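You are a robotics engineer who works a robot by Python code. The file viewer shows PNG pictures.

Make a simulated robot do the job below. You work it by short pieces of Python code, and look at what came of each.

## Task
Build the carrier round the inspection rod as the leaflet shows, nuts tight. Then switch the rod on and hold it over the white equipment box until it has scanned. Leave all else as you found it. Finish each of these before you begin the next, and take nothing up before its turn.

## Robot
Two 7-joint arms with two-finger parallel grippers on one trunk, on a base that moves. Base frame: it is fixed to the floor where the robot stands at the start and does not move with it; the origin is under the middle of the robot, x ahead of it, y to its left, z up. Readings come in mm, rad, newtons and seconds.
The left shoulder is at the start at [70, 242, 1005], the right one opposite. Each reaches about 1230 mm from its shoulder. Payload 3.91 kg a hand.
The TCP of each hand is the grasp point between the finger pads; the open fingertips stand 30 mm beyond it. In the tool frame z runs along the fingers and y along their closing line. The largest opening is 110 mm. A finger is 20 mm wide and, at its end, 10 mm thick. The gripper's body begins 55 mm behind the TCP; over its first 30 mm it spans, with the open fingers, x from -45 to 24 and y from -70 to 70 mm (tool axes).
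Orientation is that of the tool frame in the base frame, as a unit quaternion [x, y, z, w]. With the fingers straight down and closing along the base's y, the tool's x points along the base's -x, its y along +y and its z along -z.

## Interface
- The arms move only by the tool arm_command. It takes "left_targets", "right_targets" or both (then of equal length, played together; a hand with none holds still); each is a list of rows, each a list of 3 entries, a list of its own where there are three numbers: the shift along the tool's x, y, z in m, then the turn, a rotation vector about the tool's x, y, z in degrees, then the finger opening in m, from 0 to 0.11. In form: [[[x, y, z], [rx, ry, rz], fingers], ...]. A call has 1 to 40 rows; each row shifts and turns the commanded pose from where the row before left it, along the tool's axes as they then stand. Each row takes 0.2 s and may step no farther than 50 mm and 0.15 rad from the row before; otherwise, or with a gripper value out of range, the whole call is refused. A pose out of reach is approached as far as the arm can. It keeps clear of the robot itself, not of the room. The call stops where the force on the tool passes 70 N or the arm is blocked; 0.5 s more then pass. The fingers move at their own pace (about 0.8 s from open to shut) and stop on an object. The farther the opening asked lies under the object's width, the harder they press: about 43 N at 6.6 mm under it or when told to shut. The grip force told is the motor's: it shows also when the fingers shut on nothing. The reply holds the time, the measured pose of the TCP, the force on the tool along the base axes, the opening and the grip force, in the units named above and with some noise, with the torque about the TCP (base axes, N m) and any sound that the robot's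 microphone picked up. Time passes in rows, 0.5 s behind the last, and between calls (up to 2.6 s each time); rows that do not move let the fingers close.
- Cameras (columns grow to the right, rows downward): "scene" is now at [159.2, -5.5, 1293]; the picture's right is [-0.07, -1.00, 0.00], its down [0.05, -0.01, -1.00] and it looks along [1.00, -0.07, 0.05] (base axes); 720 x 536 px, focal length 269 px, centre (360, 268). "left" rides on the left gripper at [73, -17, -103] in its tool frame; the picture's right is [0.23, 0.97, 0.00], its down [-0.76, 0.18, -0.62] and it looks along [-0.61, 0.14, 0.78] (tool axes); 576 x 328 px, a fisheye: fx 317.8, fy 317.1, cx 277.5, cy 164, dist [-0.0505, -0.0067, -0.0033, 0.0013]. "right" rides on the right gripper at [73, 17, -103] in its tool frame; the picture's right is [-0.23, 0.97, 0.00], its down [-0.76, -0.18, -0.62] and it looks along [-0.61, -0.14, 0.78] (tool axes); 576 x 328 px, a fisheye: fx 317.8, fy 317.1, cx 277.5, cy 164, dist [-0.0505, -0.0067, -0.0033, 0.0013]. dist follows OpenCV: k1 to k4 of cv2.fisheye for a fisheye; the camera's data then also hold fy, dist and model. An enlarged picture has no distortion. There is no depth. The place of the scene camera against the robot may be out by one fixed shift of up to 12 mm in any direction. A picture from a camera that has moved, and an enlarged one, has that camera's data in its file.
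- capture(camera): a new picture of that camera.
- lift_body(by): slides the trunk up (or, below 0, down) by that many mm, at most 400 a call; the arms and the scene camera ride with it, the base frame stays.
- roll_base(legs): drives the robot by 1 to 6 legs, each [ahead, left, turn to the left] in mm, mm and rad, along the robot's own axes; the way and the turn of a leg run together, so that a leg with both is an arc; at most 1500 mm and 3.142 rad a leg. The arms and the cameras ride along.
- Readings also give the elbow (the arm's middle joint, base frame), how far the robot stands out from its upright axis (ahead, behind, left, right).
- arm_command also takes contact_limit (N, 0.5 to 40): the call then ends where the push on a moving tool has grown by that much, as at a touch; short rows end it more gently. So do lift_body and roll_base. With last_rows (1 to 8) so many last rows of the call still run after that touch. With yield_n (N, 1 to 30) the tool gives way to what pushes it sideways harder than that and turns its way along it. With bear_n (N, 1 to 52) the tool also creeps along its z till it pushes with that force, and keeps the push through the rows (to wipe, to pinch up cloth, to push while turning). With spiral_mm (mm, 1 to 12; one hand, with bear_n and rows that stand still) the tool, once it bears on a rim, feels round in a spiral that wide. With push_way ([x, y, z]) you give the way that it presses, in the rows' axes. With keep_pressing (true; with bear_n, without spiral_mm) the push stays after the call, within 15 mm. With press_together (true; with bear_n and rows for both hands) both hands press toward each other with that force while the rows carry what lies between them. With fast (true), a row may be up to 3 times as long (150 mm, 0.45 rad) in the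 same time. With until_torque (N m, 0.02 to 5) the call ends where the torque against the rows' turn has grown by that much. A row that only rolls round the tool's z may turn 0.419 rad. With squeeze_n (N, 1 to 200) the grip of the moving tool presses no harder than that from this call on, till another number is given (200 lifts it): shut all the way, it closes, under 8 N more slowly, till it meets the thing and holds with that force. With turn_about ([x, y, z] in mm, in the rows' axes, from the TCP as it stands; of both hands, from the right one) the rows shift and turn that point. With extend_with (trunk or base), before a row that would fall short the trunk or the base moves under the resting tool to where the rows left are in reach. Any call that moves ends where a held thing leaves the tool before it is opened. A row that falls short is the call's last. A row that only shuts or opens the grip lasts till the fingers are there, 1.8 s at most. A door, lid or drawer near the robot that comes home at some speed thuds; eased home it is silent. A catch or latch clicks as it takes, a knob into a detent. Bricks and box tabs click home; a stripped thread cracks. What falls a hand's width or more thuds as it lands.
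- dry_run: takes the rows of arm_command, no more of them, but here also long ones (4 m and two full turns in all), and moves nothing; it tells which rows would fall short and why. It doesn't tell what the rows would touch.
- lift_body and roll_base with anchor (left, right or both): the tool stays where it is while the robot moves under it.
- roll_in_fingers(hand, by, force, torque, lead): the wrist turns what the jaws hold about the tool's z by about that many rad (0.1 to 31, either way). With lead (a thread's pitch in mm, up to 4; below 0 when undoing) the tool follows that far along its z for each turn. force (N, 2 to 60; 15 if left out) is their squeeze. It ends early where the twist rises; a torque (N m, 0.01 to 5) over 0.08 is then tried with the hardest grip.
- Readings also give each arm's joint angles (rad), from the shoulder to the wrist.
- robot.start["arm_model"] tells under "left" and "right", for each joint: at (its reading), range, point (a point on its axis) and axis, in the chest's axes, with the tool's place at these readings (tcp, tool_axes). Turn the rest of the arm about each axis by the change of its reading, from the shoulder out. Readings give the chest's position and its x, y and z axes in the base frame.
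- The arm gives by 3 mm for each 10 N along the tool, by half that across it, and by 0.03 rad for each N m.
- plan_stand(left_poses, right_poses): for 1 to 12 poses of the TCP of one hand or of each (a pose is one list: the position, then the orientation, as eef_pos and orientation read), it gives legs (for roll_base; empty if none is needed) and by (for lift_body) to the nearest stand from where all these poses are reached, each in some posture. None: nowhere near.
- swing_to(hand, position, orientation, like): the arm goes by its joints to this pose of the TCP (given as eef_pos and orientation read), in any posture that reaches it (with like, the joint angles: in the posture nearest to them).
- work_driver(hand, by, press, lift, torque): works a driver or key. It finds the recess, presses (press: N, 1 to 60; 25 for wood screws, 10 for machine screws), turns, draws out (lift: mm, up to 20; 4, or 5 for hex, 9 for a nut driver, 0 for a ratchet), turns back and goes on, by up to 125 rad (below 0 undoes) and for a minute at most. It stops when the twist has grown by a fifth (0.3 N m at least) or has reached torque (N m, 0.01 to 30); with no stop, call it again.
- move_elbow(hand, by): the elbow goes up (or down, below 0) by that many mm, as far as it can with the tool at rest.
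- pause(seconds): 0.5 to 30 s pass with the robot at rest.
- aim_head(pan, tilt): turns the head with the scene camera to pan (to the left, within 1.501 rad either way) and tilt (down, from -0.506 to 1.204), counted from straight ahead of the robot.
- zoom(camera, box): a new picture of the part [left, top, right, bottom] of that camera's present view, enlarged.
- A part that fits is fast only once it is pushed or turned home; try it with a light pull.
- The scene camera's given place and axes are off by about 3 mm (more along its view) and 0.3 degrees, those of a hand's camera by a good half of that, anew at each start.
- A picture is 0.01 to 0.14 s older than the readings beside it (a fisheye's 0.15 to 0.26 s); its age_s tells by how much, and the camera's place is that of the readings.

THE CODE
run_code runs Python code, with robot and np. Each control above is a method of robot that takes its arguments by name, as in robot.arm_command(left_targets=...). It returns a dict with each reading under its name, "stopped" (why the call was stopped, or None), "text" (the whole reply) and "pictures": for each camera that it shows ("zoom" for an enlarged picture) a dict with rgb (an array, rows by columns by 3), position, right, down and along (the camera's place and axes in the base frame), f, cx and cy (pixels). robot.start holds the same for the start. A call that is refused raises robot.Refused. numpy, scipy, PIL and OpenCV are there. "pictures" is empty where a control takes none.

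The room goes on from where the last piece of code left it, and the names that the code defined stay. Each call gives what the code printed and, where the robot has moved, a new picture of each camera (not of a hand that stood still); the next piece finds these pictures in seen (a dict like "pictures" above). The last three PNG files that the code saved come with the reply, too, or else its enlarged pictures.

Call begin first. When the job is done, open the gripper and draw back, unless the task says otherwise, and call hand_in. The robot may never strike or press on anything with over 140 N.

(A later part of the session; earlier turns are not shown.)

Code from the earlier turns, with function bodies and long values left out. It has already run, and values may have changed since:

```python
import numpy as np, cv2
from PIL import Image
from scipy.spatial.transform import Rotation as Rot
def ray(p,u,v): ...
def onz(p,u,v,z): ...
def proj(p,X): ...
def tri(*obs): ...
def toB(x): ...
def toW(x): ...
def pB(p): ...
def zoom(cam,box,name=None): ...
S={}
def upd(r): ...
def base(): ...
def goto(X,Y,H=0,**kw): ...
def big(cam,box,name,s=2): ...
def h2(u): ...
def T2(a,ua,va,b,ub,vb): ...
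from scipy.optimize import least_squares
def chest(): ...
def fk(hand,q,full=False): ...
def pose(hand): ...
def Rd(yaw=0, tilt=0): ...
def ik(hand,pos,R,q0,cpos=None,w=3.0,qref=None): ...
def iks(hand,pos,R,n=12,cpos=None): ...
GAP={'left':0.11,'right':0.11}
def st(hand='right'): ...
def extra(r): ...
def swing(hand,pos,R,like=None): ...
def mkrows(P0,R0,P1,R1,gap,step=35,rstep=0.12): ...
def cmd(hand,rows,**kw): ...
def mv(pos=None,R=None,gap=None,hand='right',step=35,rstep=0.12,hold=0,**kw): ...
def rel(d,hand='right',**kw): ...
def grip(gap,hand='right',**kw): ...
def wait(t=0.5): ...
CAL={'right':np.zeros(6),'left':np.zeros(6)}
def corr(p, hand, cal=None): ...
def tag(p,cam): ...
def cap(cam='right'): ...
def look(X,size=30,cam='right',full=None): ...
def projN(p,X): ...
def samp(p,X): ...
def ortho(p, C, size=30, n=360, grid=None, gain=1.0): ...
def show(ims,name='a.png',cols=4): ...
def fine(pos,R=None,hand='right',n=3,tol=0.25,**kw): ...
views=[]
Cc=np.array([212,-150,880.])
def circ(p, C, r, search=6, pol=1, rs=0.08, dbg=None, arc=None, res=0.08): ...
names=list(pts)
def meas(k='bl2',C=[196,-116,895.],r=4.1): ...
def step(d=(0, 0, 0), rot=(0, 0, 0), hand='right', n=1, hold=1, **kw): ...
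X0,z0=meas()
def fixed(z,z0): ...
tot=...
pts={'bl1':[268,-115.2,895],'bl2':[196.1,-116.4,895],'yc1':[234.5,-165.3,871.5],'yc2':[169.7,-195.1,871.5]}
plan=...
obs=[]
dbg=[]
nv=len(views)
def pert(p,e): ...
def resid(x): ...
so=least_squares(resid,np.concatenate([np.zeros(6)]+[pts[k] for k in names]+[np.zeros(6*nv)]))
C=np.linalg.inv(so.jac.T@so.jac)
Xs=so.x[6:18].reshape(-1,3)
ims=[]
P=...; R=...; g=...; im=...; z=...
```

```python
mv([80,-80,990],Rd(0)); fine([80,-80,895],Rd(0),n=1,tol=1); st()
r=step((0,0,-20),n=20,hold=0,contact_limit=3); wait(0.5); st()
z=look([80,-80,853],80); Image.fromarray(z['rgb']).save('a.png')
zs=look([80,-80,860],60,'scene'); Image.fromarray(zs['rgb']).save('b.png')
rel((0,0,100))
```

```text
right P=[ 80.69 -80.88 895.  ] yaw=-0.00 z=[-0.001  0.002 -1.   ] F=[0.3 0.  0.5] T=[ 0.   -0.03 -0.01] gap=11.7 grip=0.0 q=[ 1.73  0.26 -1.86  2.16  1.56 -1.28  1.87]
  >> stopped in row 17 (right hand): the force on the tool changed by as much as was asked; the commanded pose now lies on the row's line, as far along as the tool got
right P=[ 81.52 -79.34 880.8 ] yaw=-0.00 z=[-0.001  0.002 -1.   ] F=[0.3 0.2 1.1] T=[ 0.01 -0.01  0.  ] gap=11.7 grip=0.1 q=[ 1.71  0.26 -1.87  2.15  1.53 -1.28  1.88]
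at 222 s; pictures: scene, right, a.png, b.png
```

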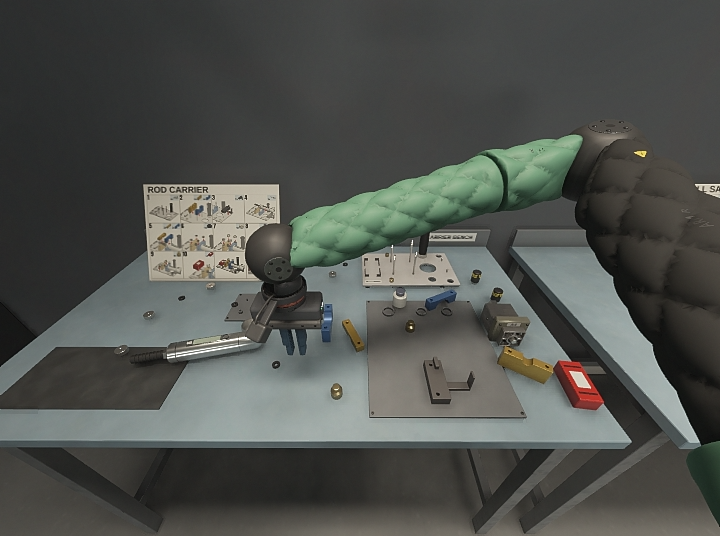

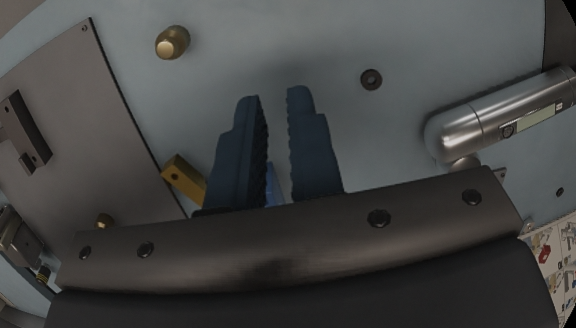

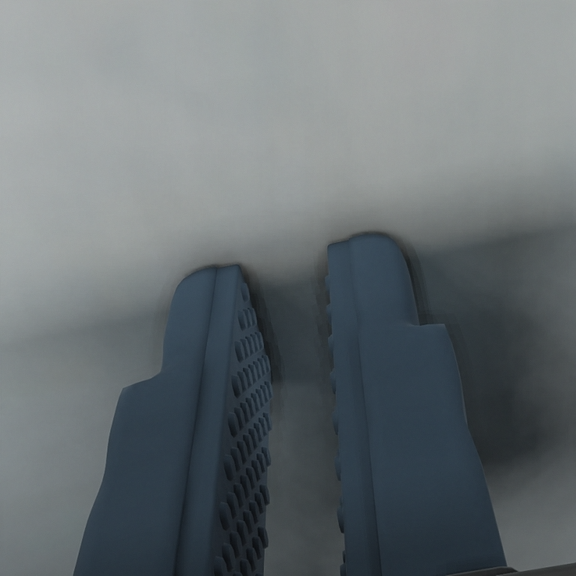

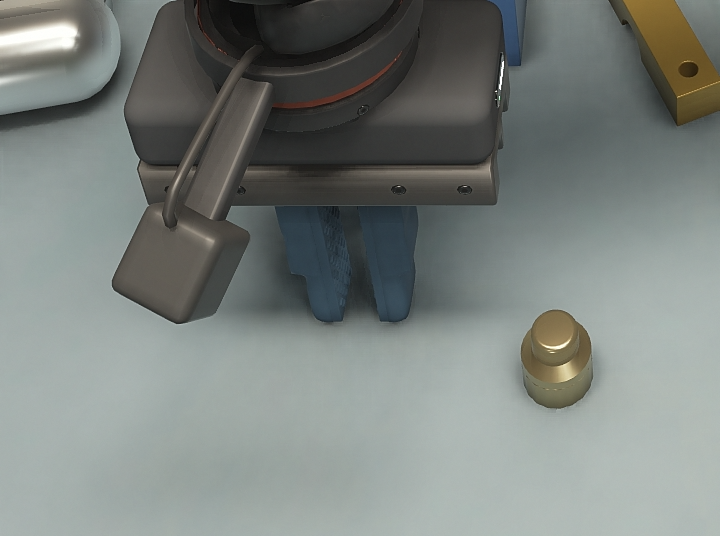

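```python
ZT=881.0
grip(110)
off=np.array([3.,0.5,2])
PF={'yB':[517.8,-307.7,936.8],'yF':[445.8,-308.4,937],'bB':[518.6,-372.7,949.3],'bF':[446.5,-373.6,949.3],'pinB':[523.9,-484.7,876],'pinF':[457.2,-485.1,876],
'hW':[418,-428.7,864.2],'hLF':[409.8,-483.7,864.2],'hLB':[555.5,-482.3,864.2],'brF':[407.9,-298.8,873.4],'brB':[556.1,-297.5,873.4],'hBig':[482,-428.2,864.2]}
PF={k:np.array(v)+off for k,v in PF.items()}
mv([300,-300,1060],Rd(0))
pv=[]
for pos,yaw in [([455,-340,1040],0),([470,-430,1040],0),([485,-420,1040],90),([485,-330,1040],-75),([520,-380,1040],170)]:
    mv(pos,Rd(yaw)); wait(0.6); f=cap(); pv.append({k:look(v,40 if k!='hBig' else 80,full=f) for k,v in PF.items()}); pv[-1]['full']=f
show([ortho(v[k],PF[k],(16 if k[0] in 'yp' or k in('bB','bF') else 34 if k!='hBig' else 70),120,gain=1.4) for v in pv for k in PF],cols=12)
show([v['full']['rgb'] for v in pv],'b.png',cols=2)
```

```text
>> right hand out of reach, approached as far as the arm can: row 11 (row 11: joint 3, 7 at its end (1 is at the shoulder); short by 2.0 mm and 0.122 rad)
at 245 s; pictures: scene, right, a.png, b.png
```

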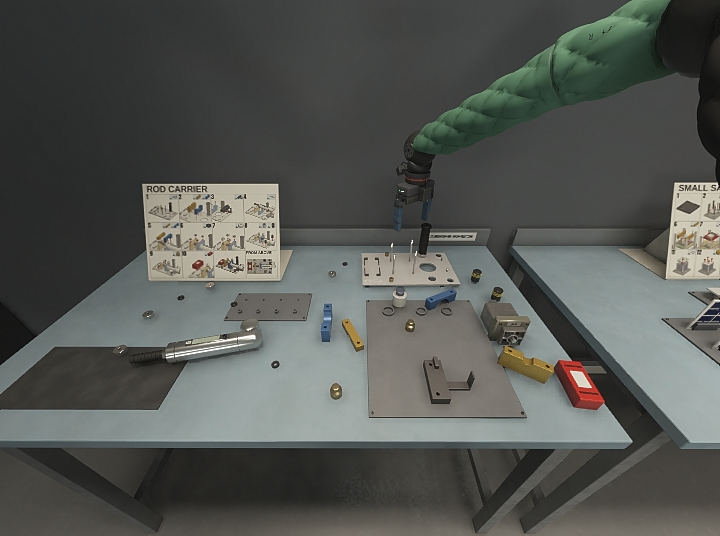

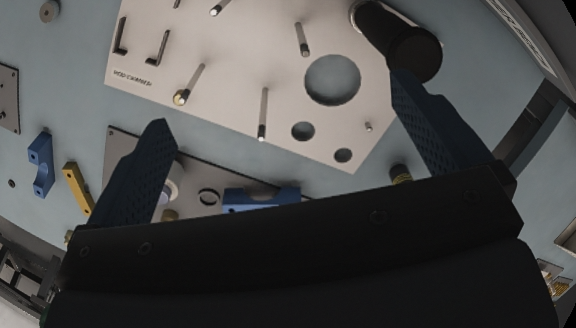

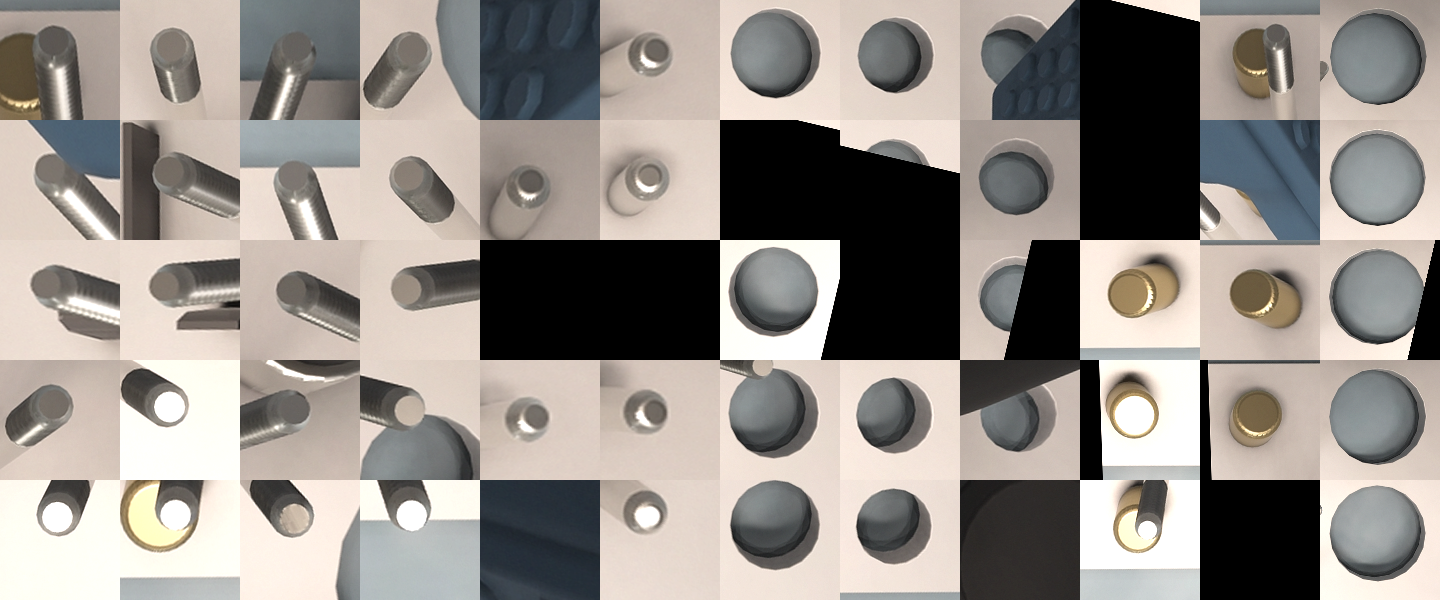

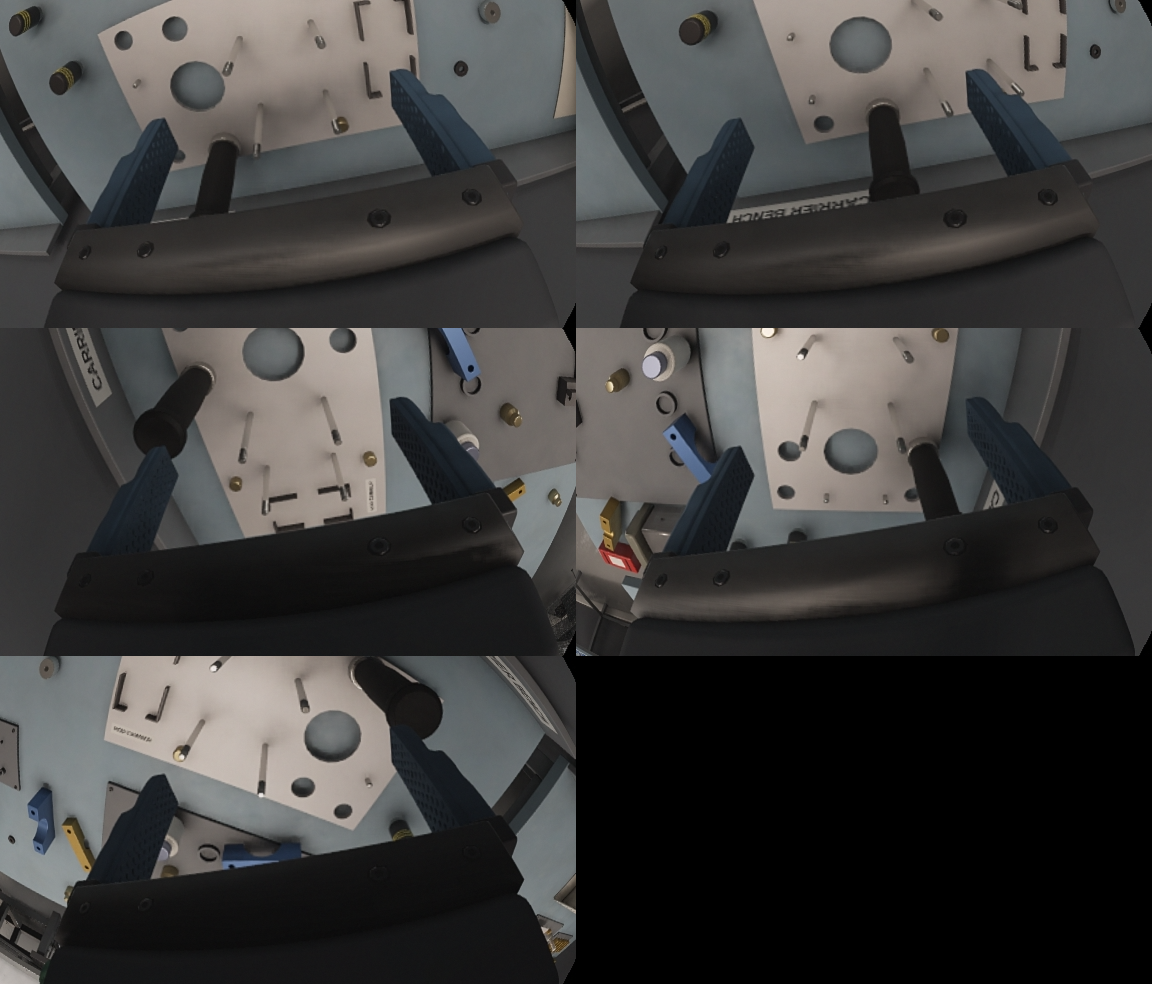

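```python
def mkrows(P0,R0,P1,R1,gap,step=35,rstep=0.12,hand='right'):
    # split into a turn about the vertical and a small rest, the turn chosen to keep joint 7 in range
    D=R1@R0.T; qd=Rot.from_matrix(D).as_quat(); a=2*np.arctan2(qd[2],qd[3]); a=(a+np.pi)%(2*np.pi)-np.pi
    j7=S[hand+'_joint angles'][6]; sg=-1 if hand=='right' else 1
    if R0[2,2]<-0.7 and abs(a)>1.0:
        alt=a-np.sign(a)*2*np.pi
        if abs(j7+sg*a)>2.9 and abs(j7+sg*alt)<abs(j7+sg*a): a=alt
    rest=Rot.from_matrix((Rot.from_euler('z',a).as_matrix()@R0).T@R1).as_rotvec()
    n=int(max(1,np.ceil(np.linalg.norm(P1-P0)/step),np.ceil((abs(a)+np.linalg.norm(rest))/rstep)))
    rows=[];R=R0
    for i in range(1,n+1):
        Rn=Rot.from_euler('z',a*i/n).as_matrix()@R0@Rot.from_rotvec(rest*i/n).as_matrix()
        rows.append([[float(x) for x in R.T@(P1-P0)/n/1000],[float(x) for x in np.degrees(Rot.from_matrix(R.T@Rn).as_rotvec())],float(gap)]); R=Rn
    return rows
def mv(pos=None,R=None,gap=None,hand='right',step=35,rstep=0.12,hold=0,**kw):
    P0,R0=pose(hand)
    if gap is not None: GAP[hand]=gap/1000
    P1=P0 if pos is None else np.array([P0[i] if pos[i] is None else pos[i] for i in range(3)],float)
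    rows=mkrows(P0,R0,P1,R0 if R is None else R,GAP[hand],step,rstep,hand)+[[[0,0,0],[0,0,0],GAP[hand]]]*hold
    return cmd(hand,rows,**kw)
st(); mv([480,-380,1070],Rd(-90)); mv([400,-380,1070],Rd(0)); st()
keys=list(PF)
picks={0:{'yB':(53,41),'yF':(174,45),'bB':(295,45),'bF':(414,48),'pinF':(653,50),'hW':(775,52),'hLF':(896,54),'hBig':(1378,55)},
1:{'yB':(50,169),'yF':(169,171),'bB':(293,176),'bF':(408,173),'pinB':(531,181),'pinF':(650,175),'hLB':(1016,177),'hBig':(1378,177)},
2:{'yB':(47,285),'yF':(165,285),'bB':(292,290),'bF':(406,290),'hW':(773,291),'brF':(1128,295),'brB':(1250,293)},
3:{'yB':(55,405),'yF':(170,407),'bB':(293,410),'bF':(410,410),'pinB':(533,416),'pinF':(651,412),'hW':(773,412),'hLF':(894,415),'brF':(1134,414),'brB':(1259,412),'hBig':(1377,416)},
4:{'yB':(57,517),'yF':(175,514),'bB':(293,519),'bF':(412,515),'pinF':(647,516),'hW':(775,525),'hLF':(895,526),'hBig':(1377,533)}}
RAD={'yB':1.95,'yF':1.95,'bB':1.95,'bF':1.95,'pinB':1.45,'pinF':1.45,'hW':12.5,'hLF':11,'hLB':11,'brF':5.5,'brB':5.5,'hBig':28}
pobs=[];dbg=[]
for i,d in picks.items():
    for k,(u,v) in d.items():
        size=(16 if k[0] in 'yp' or k in('bB','bF') else 34 if k!='hBig' else 70)
        X=PF[k]-np.array([(v-120*i-59.5),(u-120*keys.index(k)-59.5),0])*size/120
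        X2,r_,e=circ(pv[i][k],X,RAD[k],search=0.6,pol=0,rs=0.04,dbg=dbg,res=0.04)
        print(i,k,(X2-X)[:2].round(2),round(r_,2),round(e,3))
        pobs.append((k,i,pv[i][k],projN(pv[i][k],X2 if np.linalg.norm(X2-X)<0.5 else X)))
def bundle(obs,init,nv,sig=0.15):
    names=list(init)
    def f(x):
        out=[];E=x[3*len(names):].reshape(-1,6)
        for k,i,p,uv in obs:
            q=pert(p,E[i]); j=names.index(k); X=x[3*j:3*j+3]
            out+=list((projN(q,X)-uv)*np.linalg.norm(X-q['position'])/q['f']/sig)
        return np.concatenate([out,(E/[0.7,0.7,0.8,1.0,1.0,1.0]).ravel(),(x[:3*len(names)]-x0[:3*len(names)])/5])
    x0=np.concatenate([init[k] for k in names]+[np.zeros(6*nv)])
    so=least_squares(f,x0,loss='soft_l1'); print('rms',so.fun[:2*len(obs)].std()*sig)
    return {k:so.x[3*j:3*j+3] for j,k in enumerate(names)},so.x[3*len(names):].reshape(-1,6)
PL,E=bundle(pobs,PF,5)
for k,v in PL.items(): print(k,v)
print(E); show([cv2.resize(d,(150,150)) for d in dbg],cols=9)
```

```text
right P=[ 508.18 -359.69 1038.4 ] yaw=-142.06 z=[-0.001  0.005 -1.   ] F=[-0.4  0.6 -1.2] T=[ 0.02  0.01 -0.02] gap=110.1 grip=0.0 q=[ 2.2   0.29 -2.56  1.37  2.43 -1.08  3.02]
right P=[ 400.85 -382.39 1071.3 ] yaw=0.25 z=[ 0.005 -0.004 -1.   ] F=[-0.1  1.1  0.2] T=[ 0.03 -0.01  0.04] gap=110.1 grip=0.1 q=[ 2.02  0.67 -1.99  1.69  1.89 -1.41  0.91]
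0 yB [ 0.14 -0.02] 1.99 0.031
0 yF [-0.14  0.41] 1.98 0.401
0 bB [-0.14 -0.16] 1.96 0.027
0 bF [-0.05  0.54] 2.27 0.065
0 pinF [-0.05 -0.41] 1.6 0.034
0 hW [-0.21 -0.05] 12.59 0.05
0 hLF [-0.22  0.2 ] 10.6 0.051
0 hBig [-0.76  0.11] 27.84 0.082
1 yB [0.08 0.04] 1.98 0.032
1 yF [-0.08  0.19] 2.08 0.057
1 bB [0.13 0.  ] 2.0 0.048
1 bF [-0.1   0.19] 2.27 0.092
1 pinB [-0.02  0.05] 1.62 0.032
1 pinF [0.03 0.03] 1.52 0.029
1 hLB [0.02 0.02] 10.57 0.052
1 hBig [-0.14  0.56] 27.78 0.078
2 yB [0.19 0.25] 1.97 0.013
2 yF [-0.11  0.18] 1.97 0.015
2 bB [0.09 0.16] 1.98 0.024
2 bF [0.12 0.05] 2.02 0.028
2 hW [-0.05  0.05] 12.57 0.045
2 brF [0.24 0.15] 5.66 0.084
2 brB [ 0.46 -0.12] 5.8 0.046
3 yB [0.51 0.33] 2.31 0.066
3 yF [0.07 0.13] 2.02 0.008
3 bB [0.33 0.01] 2.2 0.069
3 bF [-0.02  0.06] 2.03 0.025
3 pinB [-0.06 -0.4 ] 1.62 0.051
3 pinF [ 0.01 -0.53] 1.55 0.05
3 hW [-0.19 -0.05] 12.61 0.047
3 hLF [0.02 0.05] 10.63 0.046
3 brF [-0.25 -0.07] 5.51 0.031
3 brB [0.4  0.31] 5.99 0.073
3 hBig [-0.12 -0.06] 27.87 0.08
4 yB [0.05 0.01] 2.0 0.01
4 yF [-0.04 -0.02] 1.99 0.011
4 bB [-0.11 -0.3 ] 2.19 0.072
4 bF [0.01 0.11] 2.0 0.009
4 pinF [0.12 0.04] 1.65 0.062
4 hW [0.12 0.13] 12.57 0.052
4 hLF [0.02 0.47] 10.57 0.043
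4 hBig [ 0.11 -0.06] 27.71 0.077
rms 0.10952830156334209
yB [ 522.624 -306.33   939.155]
yF [ 450.408 -306.573  938.994]
bB [ 522.955 -371.478  950.976]
bF [ 450.773 -371.799  951.215]
pinB [ 527.332 -483.34   878.01 ]
pinF [ 461.402 -483.716  877.398]
hW [ 422.952 -426.865  865.346]
hLF [ 414.162 -482.065  865.268]
hLB [ 559.546 -480.961  866.59 ]
brF [ 412.547 -296.647  876.8  ]
brB [ 560.606 -296.458  877.162]
hBig [ 487.263 -426.543  865.663]
[[ 0.064  0.217 -0.855 -0.352  0.326 -0.109]
 [ 0.5   -0.297  0.005  0.24  -0.212 -0.031]
 [-0.146 -0.65   0.071 -0.576  0.223  0.011]
 [-0.095 -0.099 -0.205  0.626 -0.469  1.242]
 [-0.93   0.486  1.406  0.011  0.275 -1.031]]
at 250 s; pictures: scene, right, a.png
```

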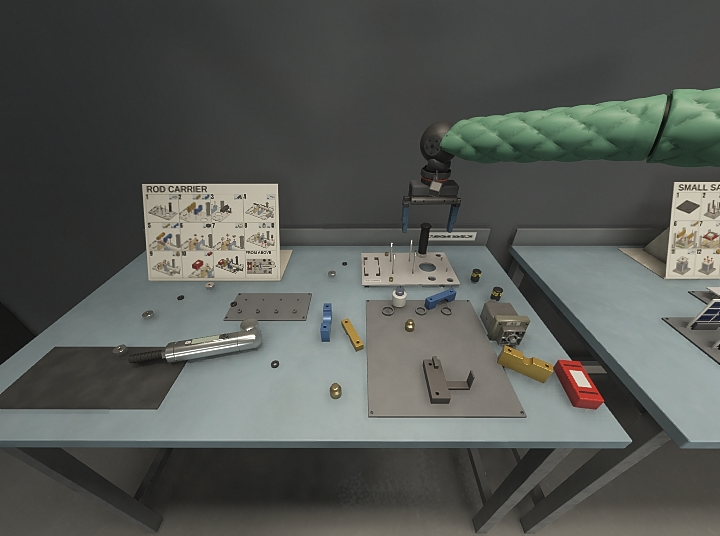

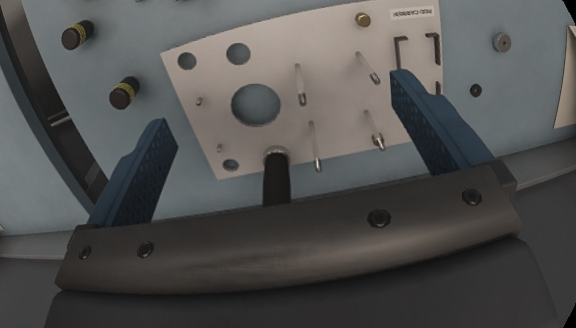

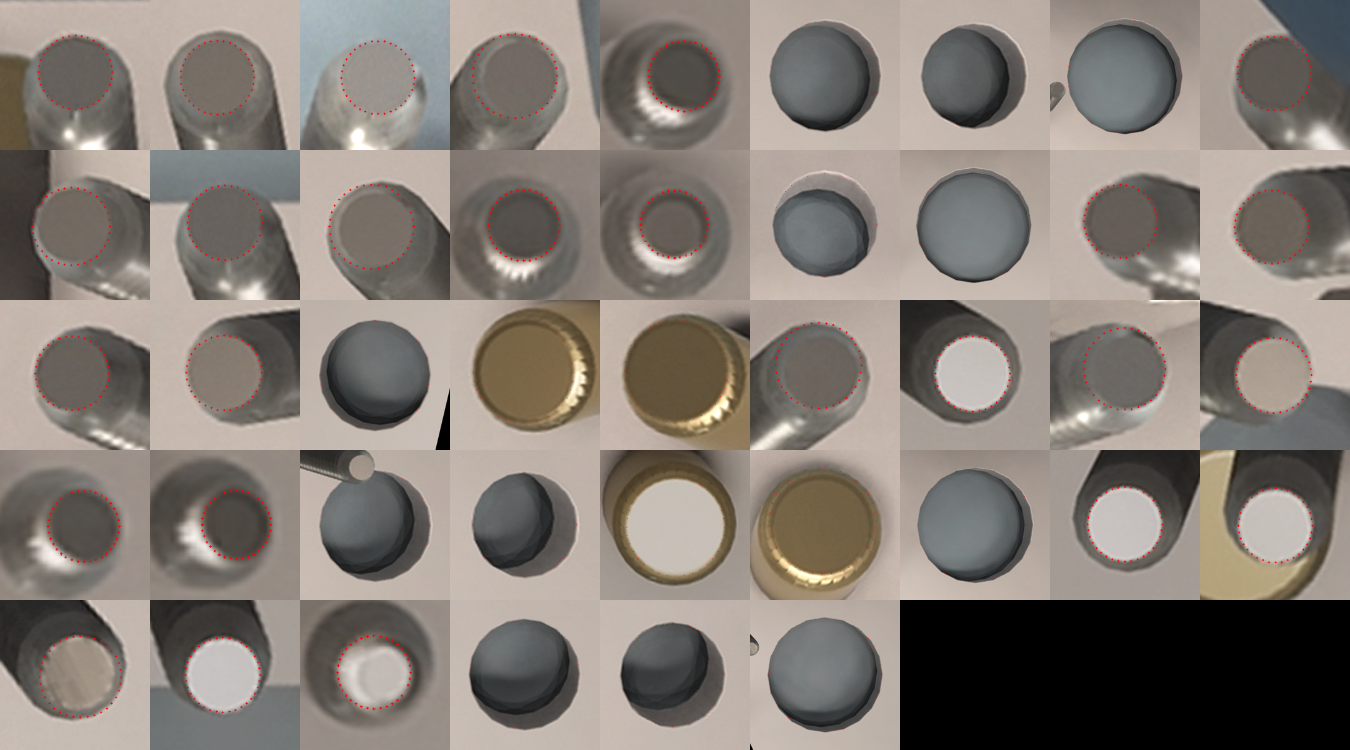

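```python
mv([90,-580,1060],Rd(55)); wait(0.6); st()
f=cap(); z=look([108,-558,893.4],130,full=f)
a=look([128,-528,893.4],full=f); b=look([87,-588,893.4],full=f); dbg=[]
h1=circ(a,np.array([129,-528,893.4]),4.03,search=7,dbg=dbg); h2_=circ(b,np.array([88,-588,893.4]),4.03,search=7,dbg=dbg); print(h1,h2_,np.linalg.norm(h1[0]-h2_[0]))
show([ortho(f,[110,-570,893.4],260,700,grid=20,gain=1.3),z['rgb']])
zs=look([140,-560,890],220,'scene'); Image.fromarray(zs['rgb']).save('b.png')
```

```text
right P=[  88.03 -575.3  1061.4 ] yaw=54.74 z=[-0.002  0.005 -1.   ] F=[ 0.6 -0.9 -0.4] T=[ 0.02 -0.03 -0.02] gap=110.1 grip=0.1 q=[ 2.16  1.38 -1.97  2.38  1.78 -1.62  0.02]
(array([ 122.483, -521.893,  893.4  ]), np.float64(4.055007021076925), np.float64(0.05127188101203653)) (array([  85.297, -585.847,  893.4  ]), np.float64(4.073638090667526), np.float64(0.06941858837136705)) 73.97952572560727
at 254 s; pictures: scene, right, a.png, b.png
```

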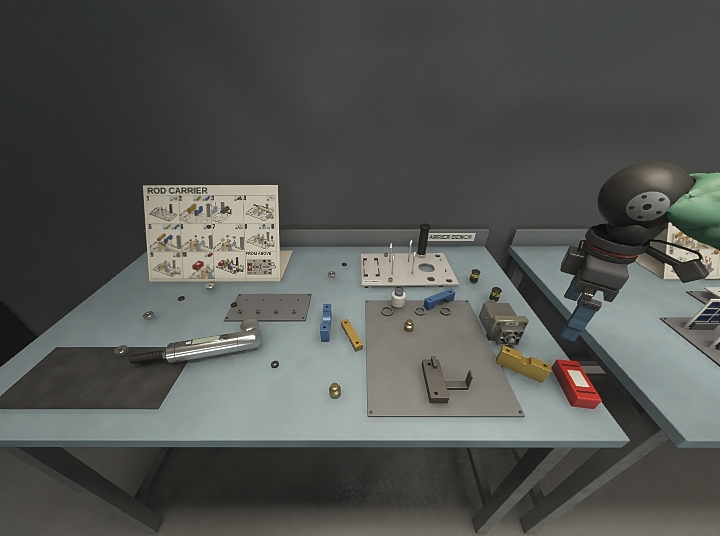

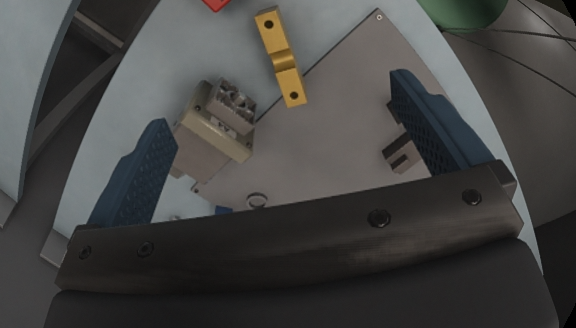

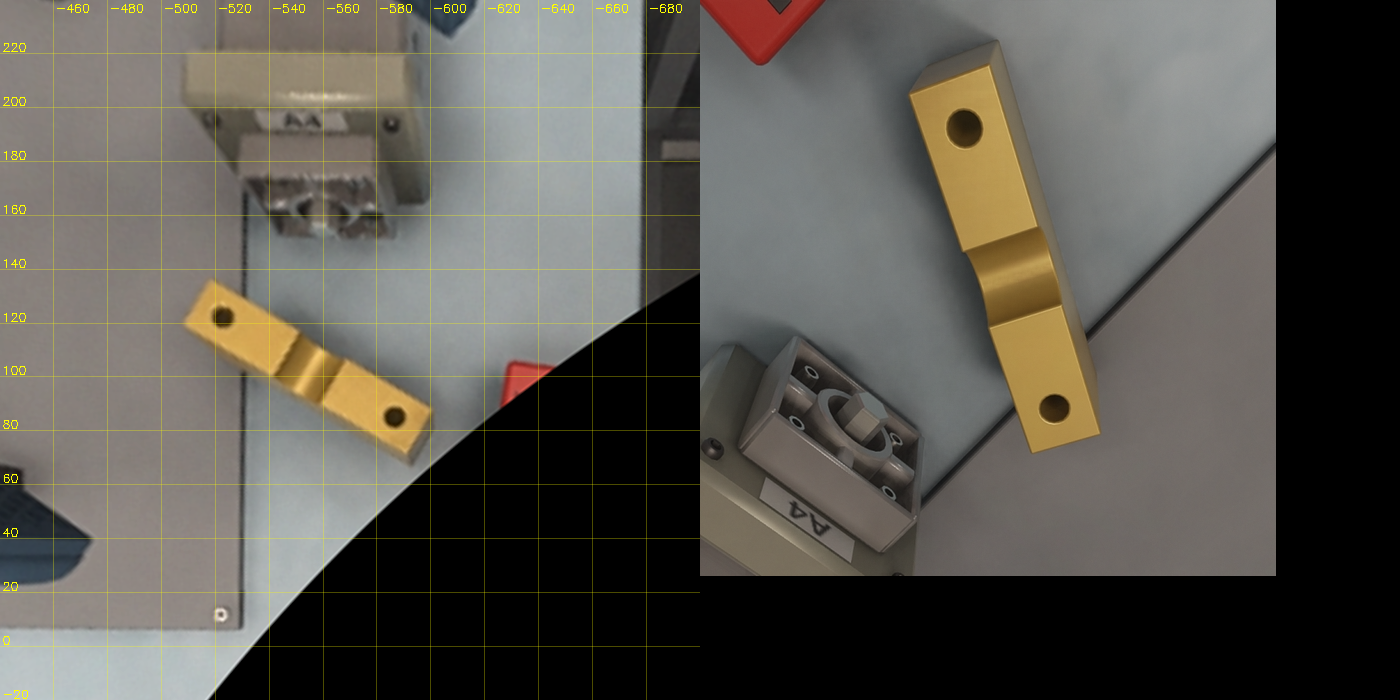

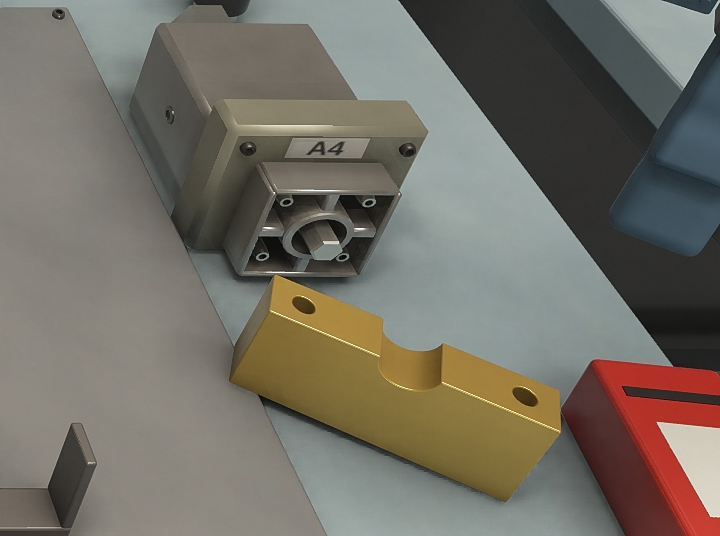

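```python
def survey(init,rad,poses,search=5,pol=1,name='a.png',size=30,rs=0.08):
    obs=[];dbg=[];fulls=[]
    for i,(pos,R) in enumerate(poses):
        if pos is not None:
            r=mv(pos,R)
            if r['stopped']: return None
        wait(0.6); f=cap(); fulls.append(f)
        for k,X in init.items():
            rr=rad[k] if isinstance(rad,dict) else rad
            z=look(X,max(size,rr*3+10),full=f); uv=projN(z,X)
            if uv.min()<40 or uv.max()>536: continue
            X2,r_,e=circ(z,np.array(X,float),rr,search=search,pol=pol[k] if isinstance(pol,dict) else pol,dbg=dbg,rs=rs)
            ok=e<0.12 and abs(r_-rr)<0.08*rr+0.1
            print(i,k,X2.round(2),round(r_,2),round(e,3),'' if ok else 'DROP')
            if ok: obs.append((k,i,z,projN(z,X2)))
    show(dbg,name,cols=6)
    out,E=bundle(obs,{k:np.array(v,float) for k,v in init.items()},len(poses),sig=0.08)
    for k,v in out.items(): print(k,v.round(2))
    survey.fulls=fulls; survey.obs=obs
    return out
def vp(C,yaw,back=10,hz=120,tilt=0):
    d=np.array([np.cos(np.radians(yaw)),np.sin(np.radians(yaw)),0]); return (np.array(C,float)-back*d+[0,0,hz],Rd(yaw,tilt))
C=[104,-554,896]
o=survey({'a':[122,-523,897],'b':[85.5,-585.5,895]},4.03,[vp(C,60,25,110),vp(C,150,10,110),vp(C,-30,10,110)],search=3)
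d=o['a']-o['b']; print(np.linalg.norm(d),np.degrees(np.arctan2(d[1],d[0])),np.degrees(d[2]/72)); st()
```

```text
0 a [ 121.8  -523.34  897.  ] 4.05 0.064 
0 b [  85.24 -586.49  895.  ] 4.04 0.057 
1 a [ 120.93 -522.    897.  ] 4.22 0.048 
1 b [  85.71 -585.33  895.  ] 4.09 0.062 
2 a [ 121.04 -523.66  897.  ] 4.0 0.029 
2 b [  84.41 -585.81  895.  ] 3.93 0.033 
rms 0.02159405352163598
a [ 121.14 -523.28  898.24]
b [  85.24 -585.86  893.93]
72.27568389518805 60.15836736265266 3.434853318699475
right P=[  95.23 -549.79 1004.2 ] yaw=-29.50 z=[-0.003  0.001 -1.   ] F=[-0.  -0.1  1. ] T=[ 0.02  0.01 -0.03] gap=110.1 grip=0.0 q=[ 2.13  1.32 -2.07  2.39  1.69 -1.5   1.55]
at 266 s; pictures: scene, right, a.png
```

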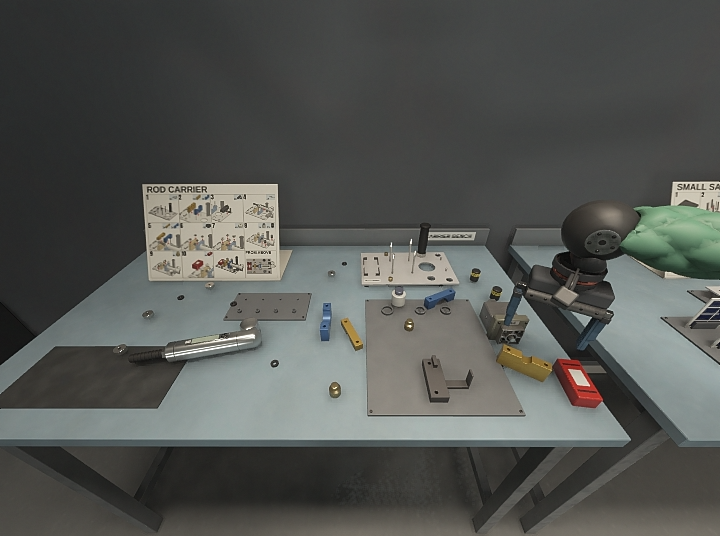

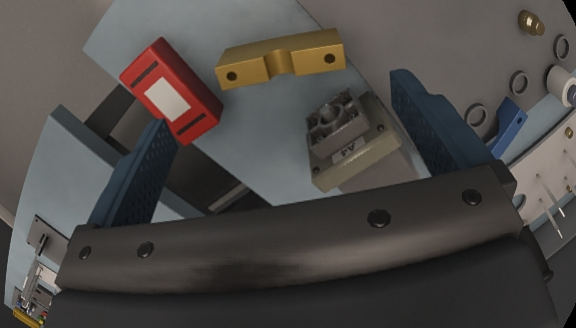

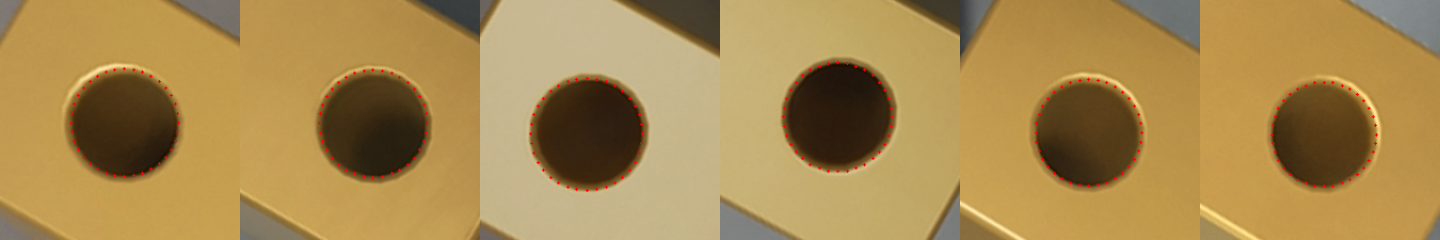

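```python
Rg=Rd(60.16,3.3); Cm=(o['a']+o['b'])/2; Pg=Cm-Rg[:,2]*6
mv(Pg-Rg[:,2]*70,Rg,gap=38); fine(Pg-Rg[:,2]*40,Rg,tol=0.8,n=2); st()
r=mv(Pg,Rg,step=10,contact_limit=6); st()
wait(0.5); f=cap(); P,R=pose('right')
for k in 'ab':
    X,r_,e=circ(look(o[k],full=f),o[k],4.03,search=3); print(k,R.T@(X-P),r_,e)
Image.fromarray(look(Cm,130,full=f)['rgb']).save('a.png')
```

```text
right P=[ 101.08 -557.28  943.3 ] yaw=59.72 z=[ 0.031  0.043 -0.999] F=[ 0.9 -0.6 -0.3] T=[ 0.   -0.02  0.  ] gap=37.4 grip=0.1 q=[ 1.98  1.35 -2.07  2.39  1.55 -1.38 -0.03]
right P=[ 104.18 -556.15  901.6 ] yaw=60.28 z=[ 0.03   0.057 -0.998] F=[ 0.5 -0.1  0.6] T=[-0.03 -0.03  0.  ] gap=37.4 grip=0.1 q=[ 1.95  1.33 -2.14  2.37  1.49 -1.31 -0.03]
a [-36.84   -0.175   5.736] 4.0977550206688855 0.06065232229622219
b [36.055  0.176  5.37 ] 4.0581080813652655 0.070598924189612
at 274 s; pictures: scene, right, a.png
```

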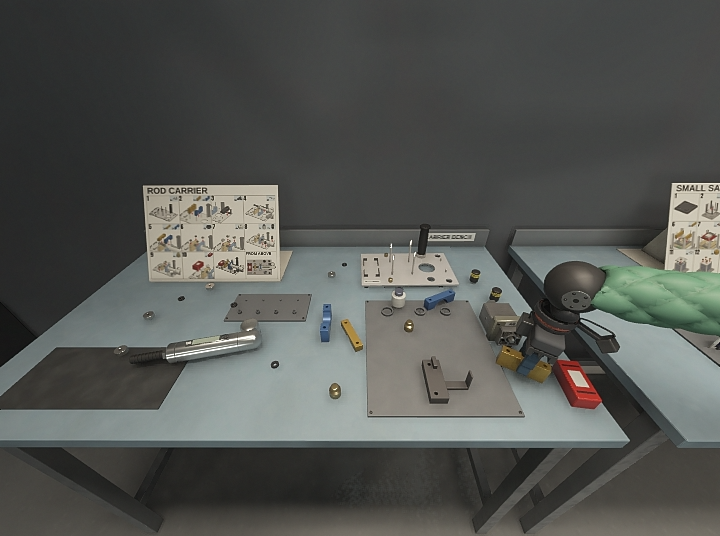

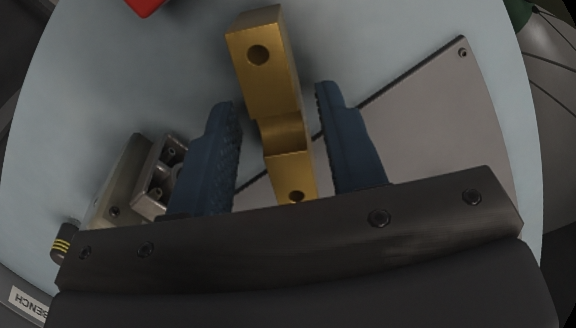

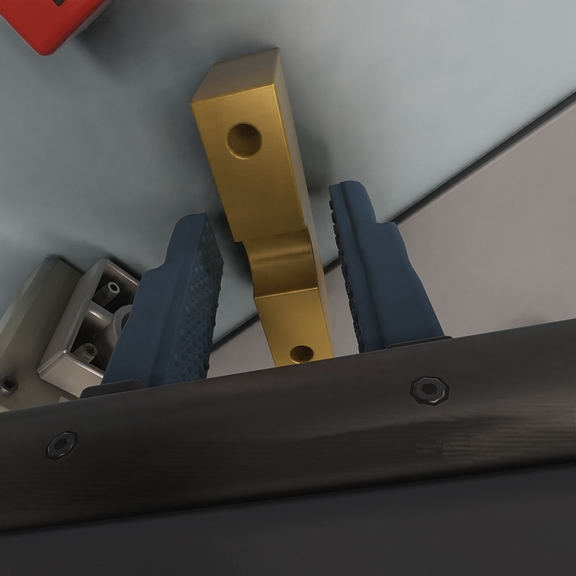

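```python
R0m=np.diag([-1.,1,-1])
allp=[v['bl1'] for v in views]
camT=np.mean([p['toolR'].T@(p['raw']['position']-p['toolP']) for p in allp],0)
camA=Rot.from_matrix([p['toolR'].T@np.array([p['raw'][k] for k in('right','down','along')]).T for p in allp]).mean().as_matrix()
print(camT,camA.T)
MOUNT={'right':(camT+CAL['right'][:3],Rot.from_rotvec(CAL['right'][3:]/1000).as_matrix()@camA)}
def inhand(p):
    q=dict(p); t,A=MOUNT[p['cam']]; q['position']=R0m@t; q['right'],q['down'],q['along']=(R0m@A).T; return q
def tag(p,cam):
    A=np.array([p['right'],p['down'],p['along']]).T
    U,_,Vt=np.linalg.svd(A); A=U@Vt
    p['right'],p['down'],p['along']=A.T; p['cam']=cam
    if cam in CAL:
        p['toolP'],p['toolR']=pose(cam)
        p['raw']={k:p[k].copy() for k in ('position','right','down','along')}
        if cam in MOUNT:
            # tool orientation from the camera axes (finer than the rounded quaternion)
            Rt=Rot.from_matrix([A@camA.T,A@camA.T,A@camA.T,p['toolR']]).mean().as_matrix(); p['toolR']=Rt
            p['position']=p['toolP']+Rt@MOUNT[cam][0]; p['right'],p['down'],p['along']=(Rt@MOUNT[cam][1]).T
    return p
def H2B(x,hand='right'):
    P,R=pose(hand); return P+R@R0m@np.array(x,float)
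def lookH(x,size=30,full=None): return inhand(look(H2B(x),size,full=full))
def holesH(zg,xs=(36,-36),r=4.03,dist=72.1,ys=(0,0),search=3,dbg=None):
    f=cap(); out=[];pics=[]
    for x,y in zip(xs,ys):
        z=lookH([x,y,zg],full=f); X,r_,e=circ(z,np.array([x,y,zg],float),r,search=search,dbg=dbg); out.append(X); pics.append(z); print(X.round(2),round(r_,2),round(e,3))
    c=pics[0]['position']; s=dist/np.linalg.norm(out[0]-out[1])
    out=[c+(X-c)*s for X in out]; print('level fit',out); return out
r=grip(0); st()
step((0,0,6),n=3); wait(0.5); st()
mv([None,None,1020],step=20); mv(None,Rd(60)); wait(0.6); st()
dbg=[]; hh=holesH(-5,dbg=dbg); show(dbg+[lookH([10,0,-20],120)['rgb']])
```

```text
[  72.556   16.842 -104.24 ] [[-0.227  0.974  0.   ]
 [-0.761 -0.178 -0.623]
 [-0.607 -0.142  0.782]]
right P=[ 104.12 -555.61  902.1 ] yaw=60.28 z=[ 0.029  0.049 -0.998] F=[-0.1 -0.4  0.8] T=[ 0.05 -0.   -0.02] gap=19.9 grip=42.9 q=[ 1.95  1.33 -2.14  2.37  1.48 -1.31 -0.02]
right P=[ 103.02 -554.69  906.4 ] yaw=60.29 z=[ 0.026  0.048 -0.999] F=[-0.2 -0.6 -1. ] T=[-0.05 -0.03 -0.03] gap=19.9 grip=43.1 q=[ 1.96  1.33 -2.13  2.38  1.49 -1.32 -0.02]
right P=[ 104.19 -555.73 1021.9 ] yaw=60.29 z=[ 0.002  0.004 -1.   ] F=[-1.1  0.8 -2.1] T=[-0.02 -0.    0.01] gap=19.8 grip=42.9 q=[ 2.15  1.32 -2.05  2.37  1.72 -1.52 -0.04]
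[35.34 -0.59 -5.  ] 3.96 0.033
[-36.87  -0.14  -5.  ] 3.85 0.026
level fit [array([35.175, -0.562, -4.829]), array([-36.924,  -0.113,  -4.829])]
at 279 s; pictures: scene, right, a.png
```

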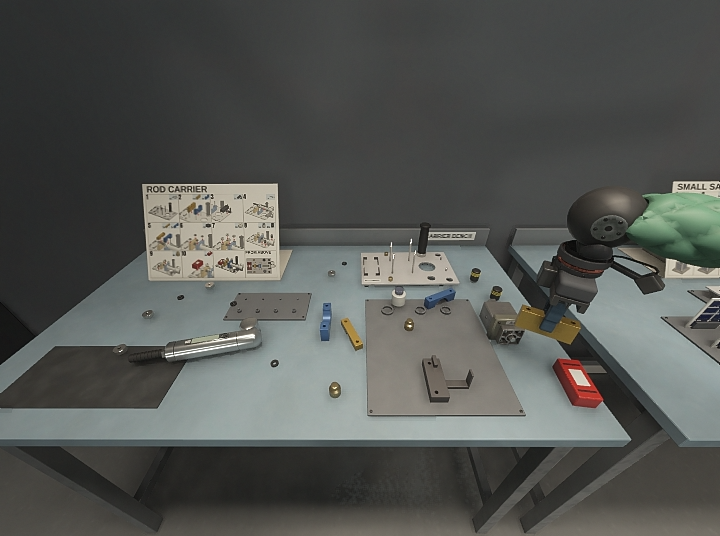

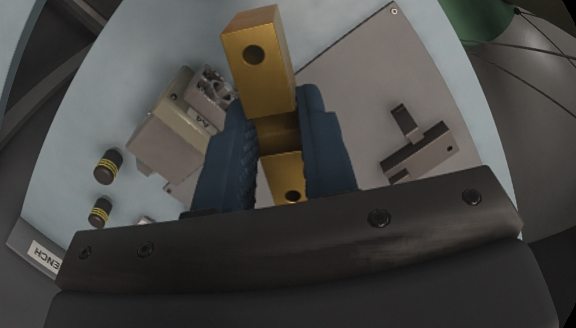

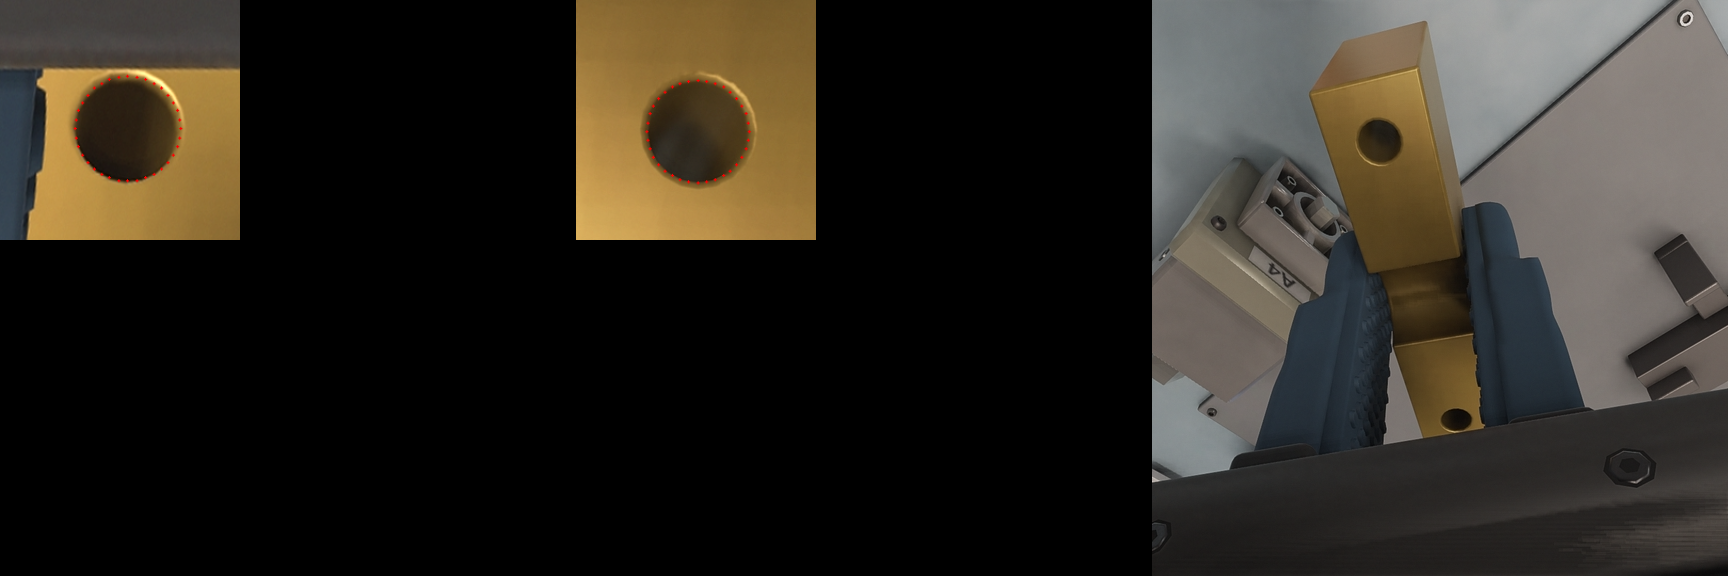

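```python
def draw(p,segs,s=2,gain=1.3,col=(255,0,0)):
    im=np.clip(cv2.resize(p['rgb'],None,fx=s,fy=s,interpolation=cv2.INTER_CUBIC)*gain,0,255).astype(np.uint8)
    for a,b in segs:
        n=int(max(2,np.linalg.norm(np.array(b,float)-a)/1.5))
        for uv in projN(p,np.linspace(a,b,n))*s+(s-1)/2:
            if np.abs(uv).max()<5000: cv2.circle(im,(int(round(uv[0])),int(round(uv[1]))),1,col,-1)
    return im
def boxsegs(c,l,w,h,R=np.eye(3)):
    V=[np.array(c)+R@[sx*l/2,sy*w/2,-sz*h] for sx in(-1,1) for sy in(-1,1) for sz in (0,1)]
    return [(V[i],V[j]) for i in range(8) for j in range(i) if bin(i^j).count('1')==1]
def ring(c,r,n=24):
    a=np.linspace(0,2*np.pi,n+1); V=np.array(c)+np.stack([r*np.cos(a),r*np.sin(a),0*a],1); return list(zip(V[:-1],V[1:]))
RAD.update({'yB':2.0,'yF':2.0,'bB':2.0,'bF':2.0,'hW':12.58,'hLF':10.58,'hLB':10.58,'hBig':27.8,'brF':5.55,'brB':5.55,'pinB':1.58,'pinF':1.58})
def locate(ks,f=None,search=2.5,name=None,verbose=True,sp=1.5):
    # true hand pose against the plate model: returns P,R and the pose error e
    f=f or cap(); obs=[];dbg=[]
    for k in ks:
        X=PL[k]; uv=projN(f,X)
        if not(10<uv[0]<566 and 8<uv[1]<230): 
            if verbose: print(k,'out of view')
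            continue
        z=look(X,max(30,RAD[k]*3),full=f)
        X2,r_,e=circ(z,X,RAD[k],search=search,pol=0 if RAD[k]<8 else 1,rs=0.02,dbg=dbg,res=0.05)
        ok=e<0.1 and abs(r_-RAD[k])<0.35
        if verbose: print(k,(X2-X)[:2].round(2),round(r_,2),round(e,3),'' if ok else 'DROP')
        if ok: obs.append((k,z,projN(z,X2)))
    def fn(e):
        out=[]
        for k,z,uv in obs:
            q=pert(z,e); out+=list((projN(q,PL[k])-uv)*np.linalg.norm(PL[k]-q['position'])/q['f']/0.15)
        return np.concatenate([out,e/[sp,sp,0.8,1.0,1.0,3.0]])
    e=least_squares(fn,np.zeros(6),loss='soft_l1').x
    if name and dbg: show(dbg,name,cols=6)
    P=f['toolP']+e[:3]; R=Rot.from_rotvec(e[3:]/1000).as_matrix()@f['toolR']
    if verbose: print('e',e.round(2),'n',len(obs))
    return P,R,e
YAW=0.25
held=np.array([-0.87,-0.3,-4.8-42])
tgt=(PL['yB']+PL['yF'])/2
mv([300,-400,1060],Rd(20)); fine(tgt+[0,0,8]-held,Rd(YAW+0.15),tol=0.7,n=2); wait(0.5); st()
P,R,e=locate(['bF','bB','hW','hBig','brF','pinF'],name='b.png')
z=lookH([-30,0,-20],70)
for k,x in (('yB',36.05),('yF',-36.05)): print(k,P+R@R0m@(held+[x,0,0])-PL[k])
zs=look(tgt,60,'scene')
show([draw(z,boxsegs(held+[0,0,42],92,20,42),s=1.5),zs['rgb']])
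```

```text
right P=[ 487.44 -306.86  995.  ] yaw=0.41 z=[ 0.001 -0.004 -1.   ] F=[-0.1 -0.5 -1.7] T=[-0.03 -0.02 -0.01] gap=19.7 grip=42.9 q=[ 1.88  0.46 -2.    1.42  1.88 -1.34  0.86]
bF [ 0.16 -0.81] 2.0 0.017 
bB [ 0.87 -1.11] 1.99 0.015 
hW [ 0.37 -0.86] 12.67 0.053 
hBig [ 0.26 -0.82] 27.98 0.081 
brF out of view
pinF [ 0.46 -1.48] 1.64 0.033 
e [-0.18  0.53 -0.73  0.26  0.8   0.2 ] n 5
yB [-0.263 -0.297  8.255]
yF [-0.144 -0.596  8.536]
at 287 s; pictures: scene, right, b.png, a.png
```

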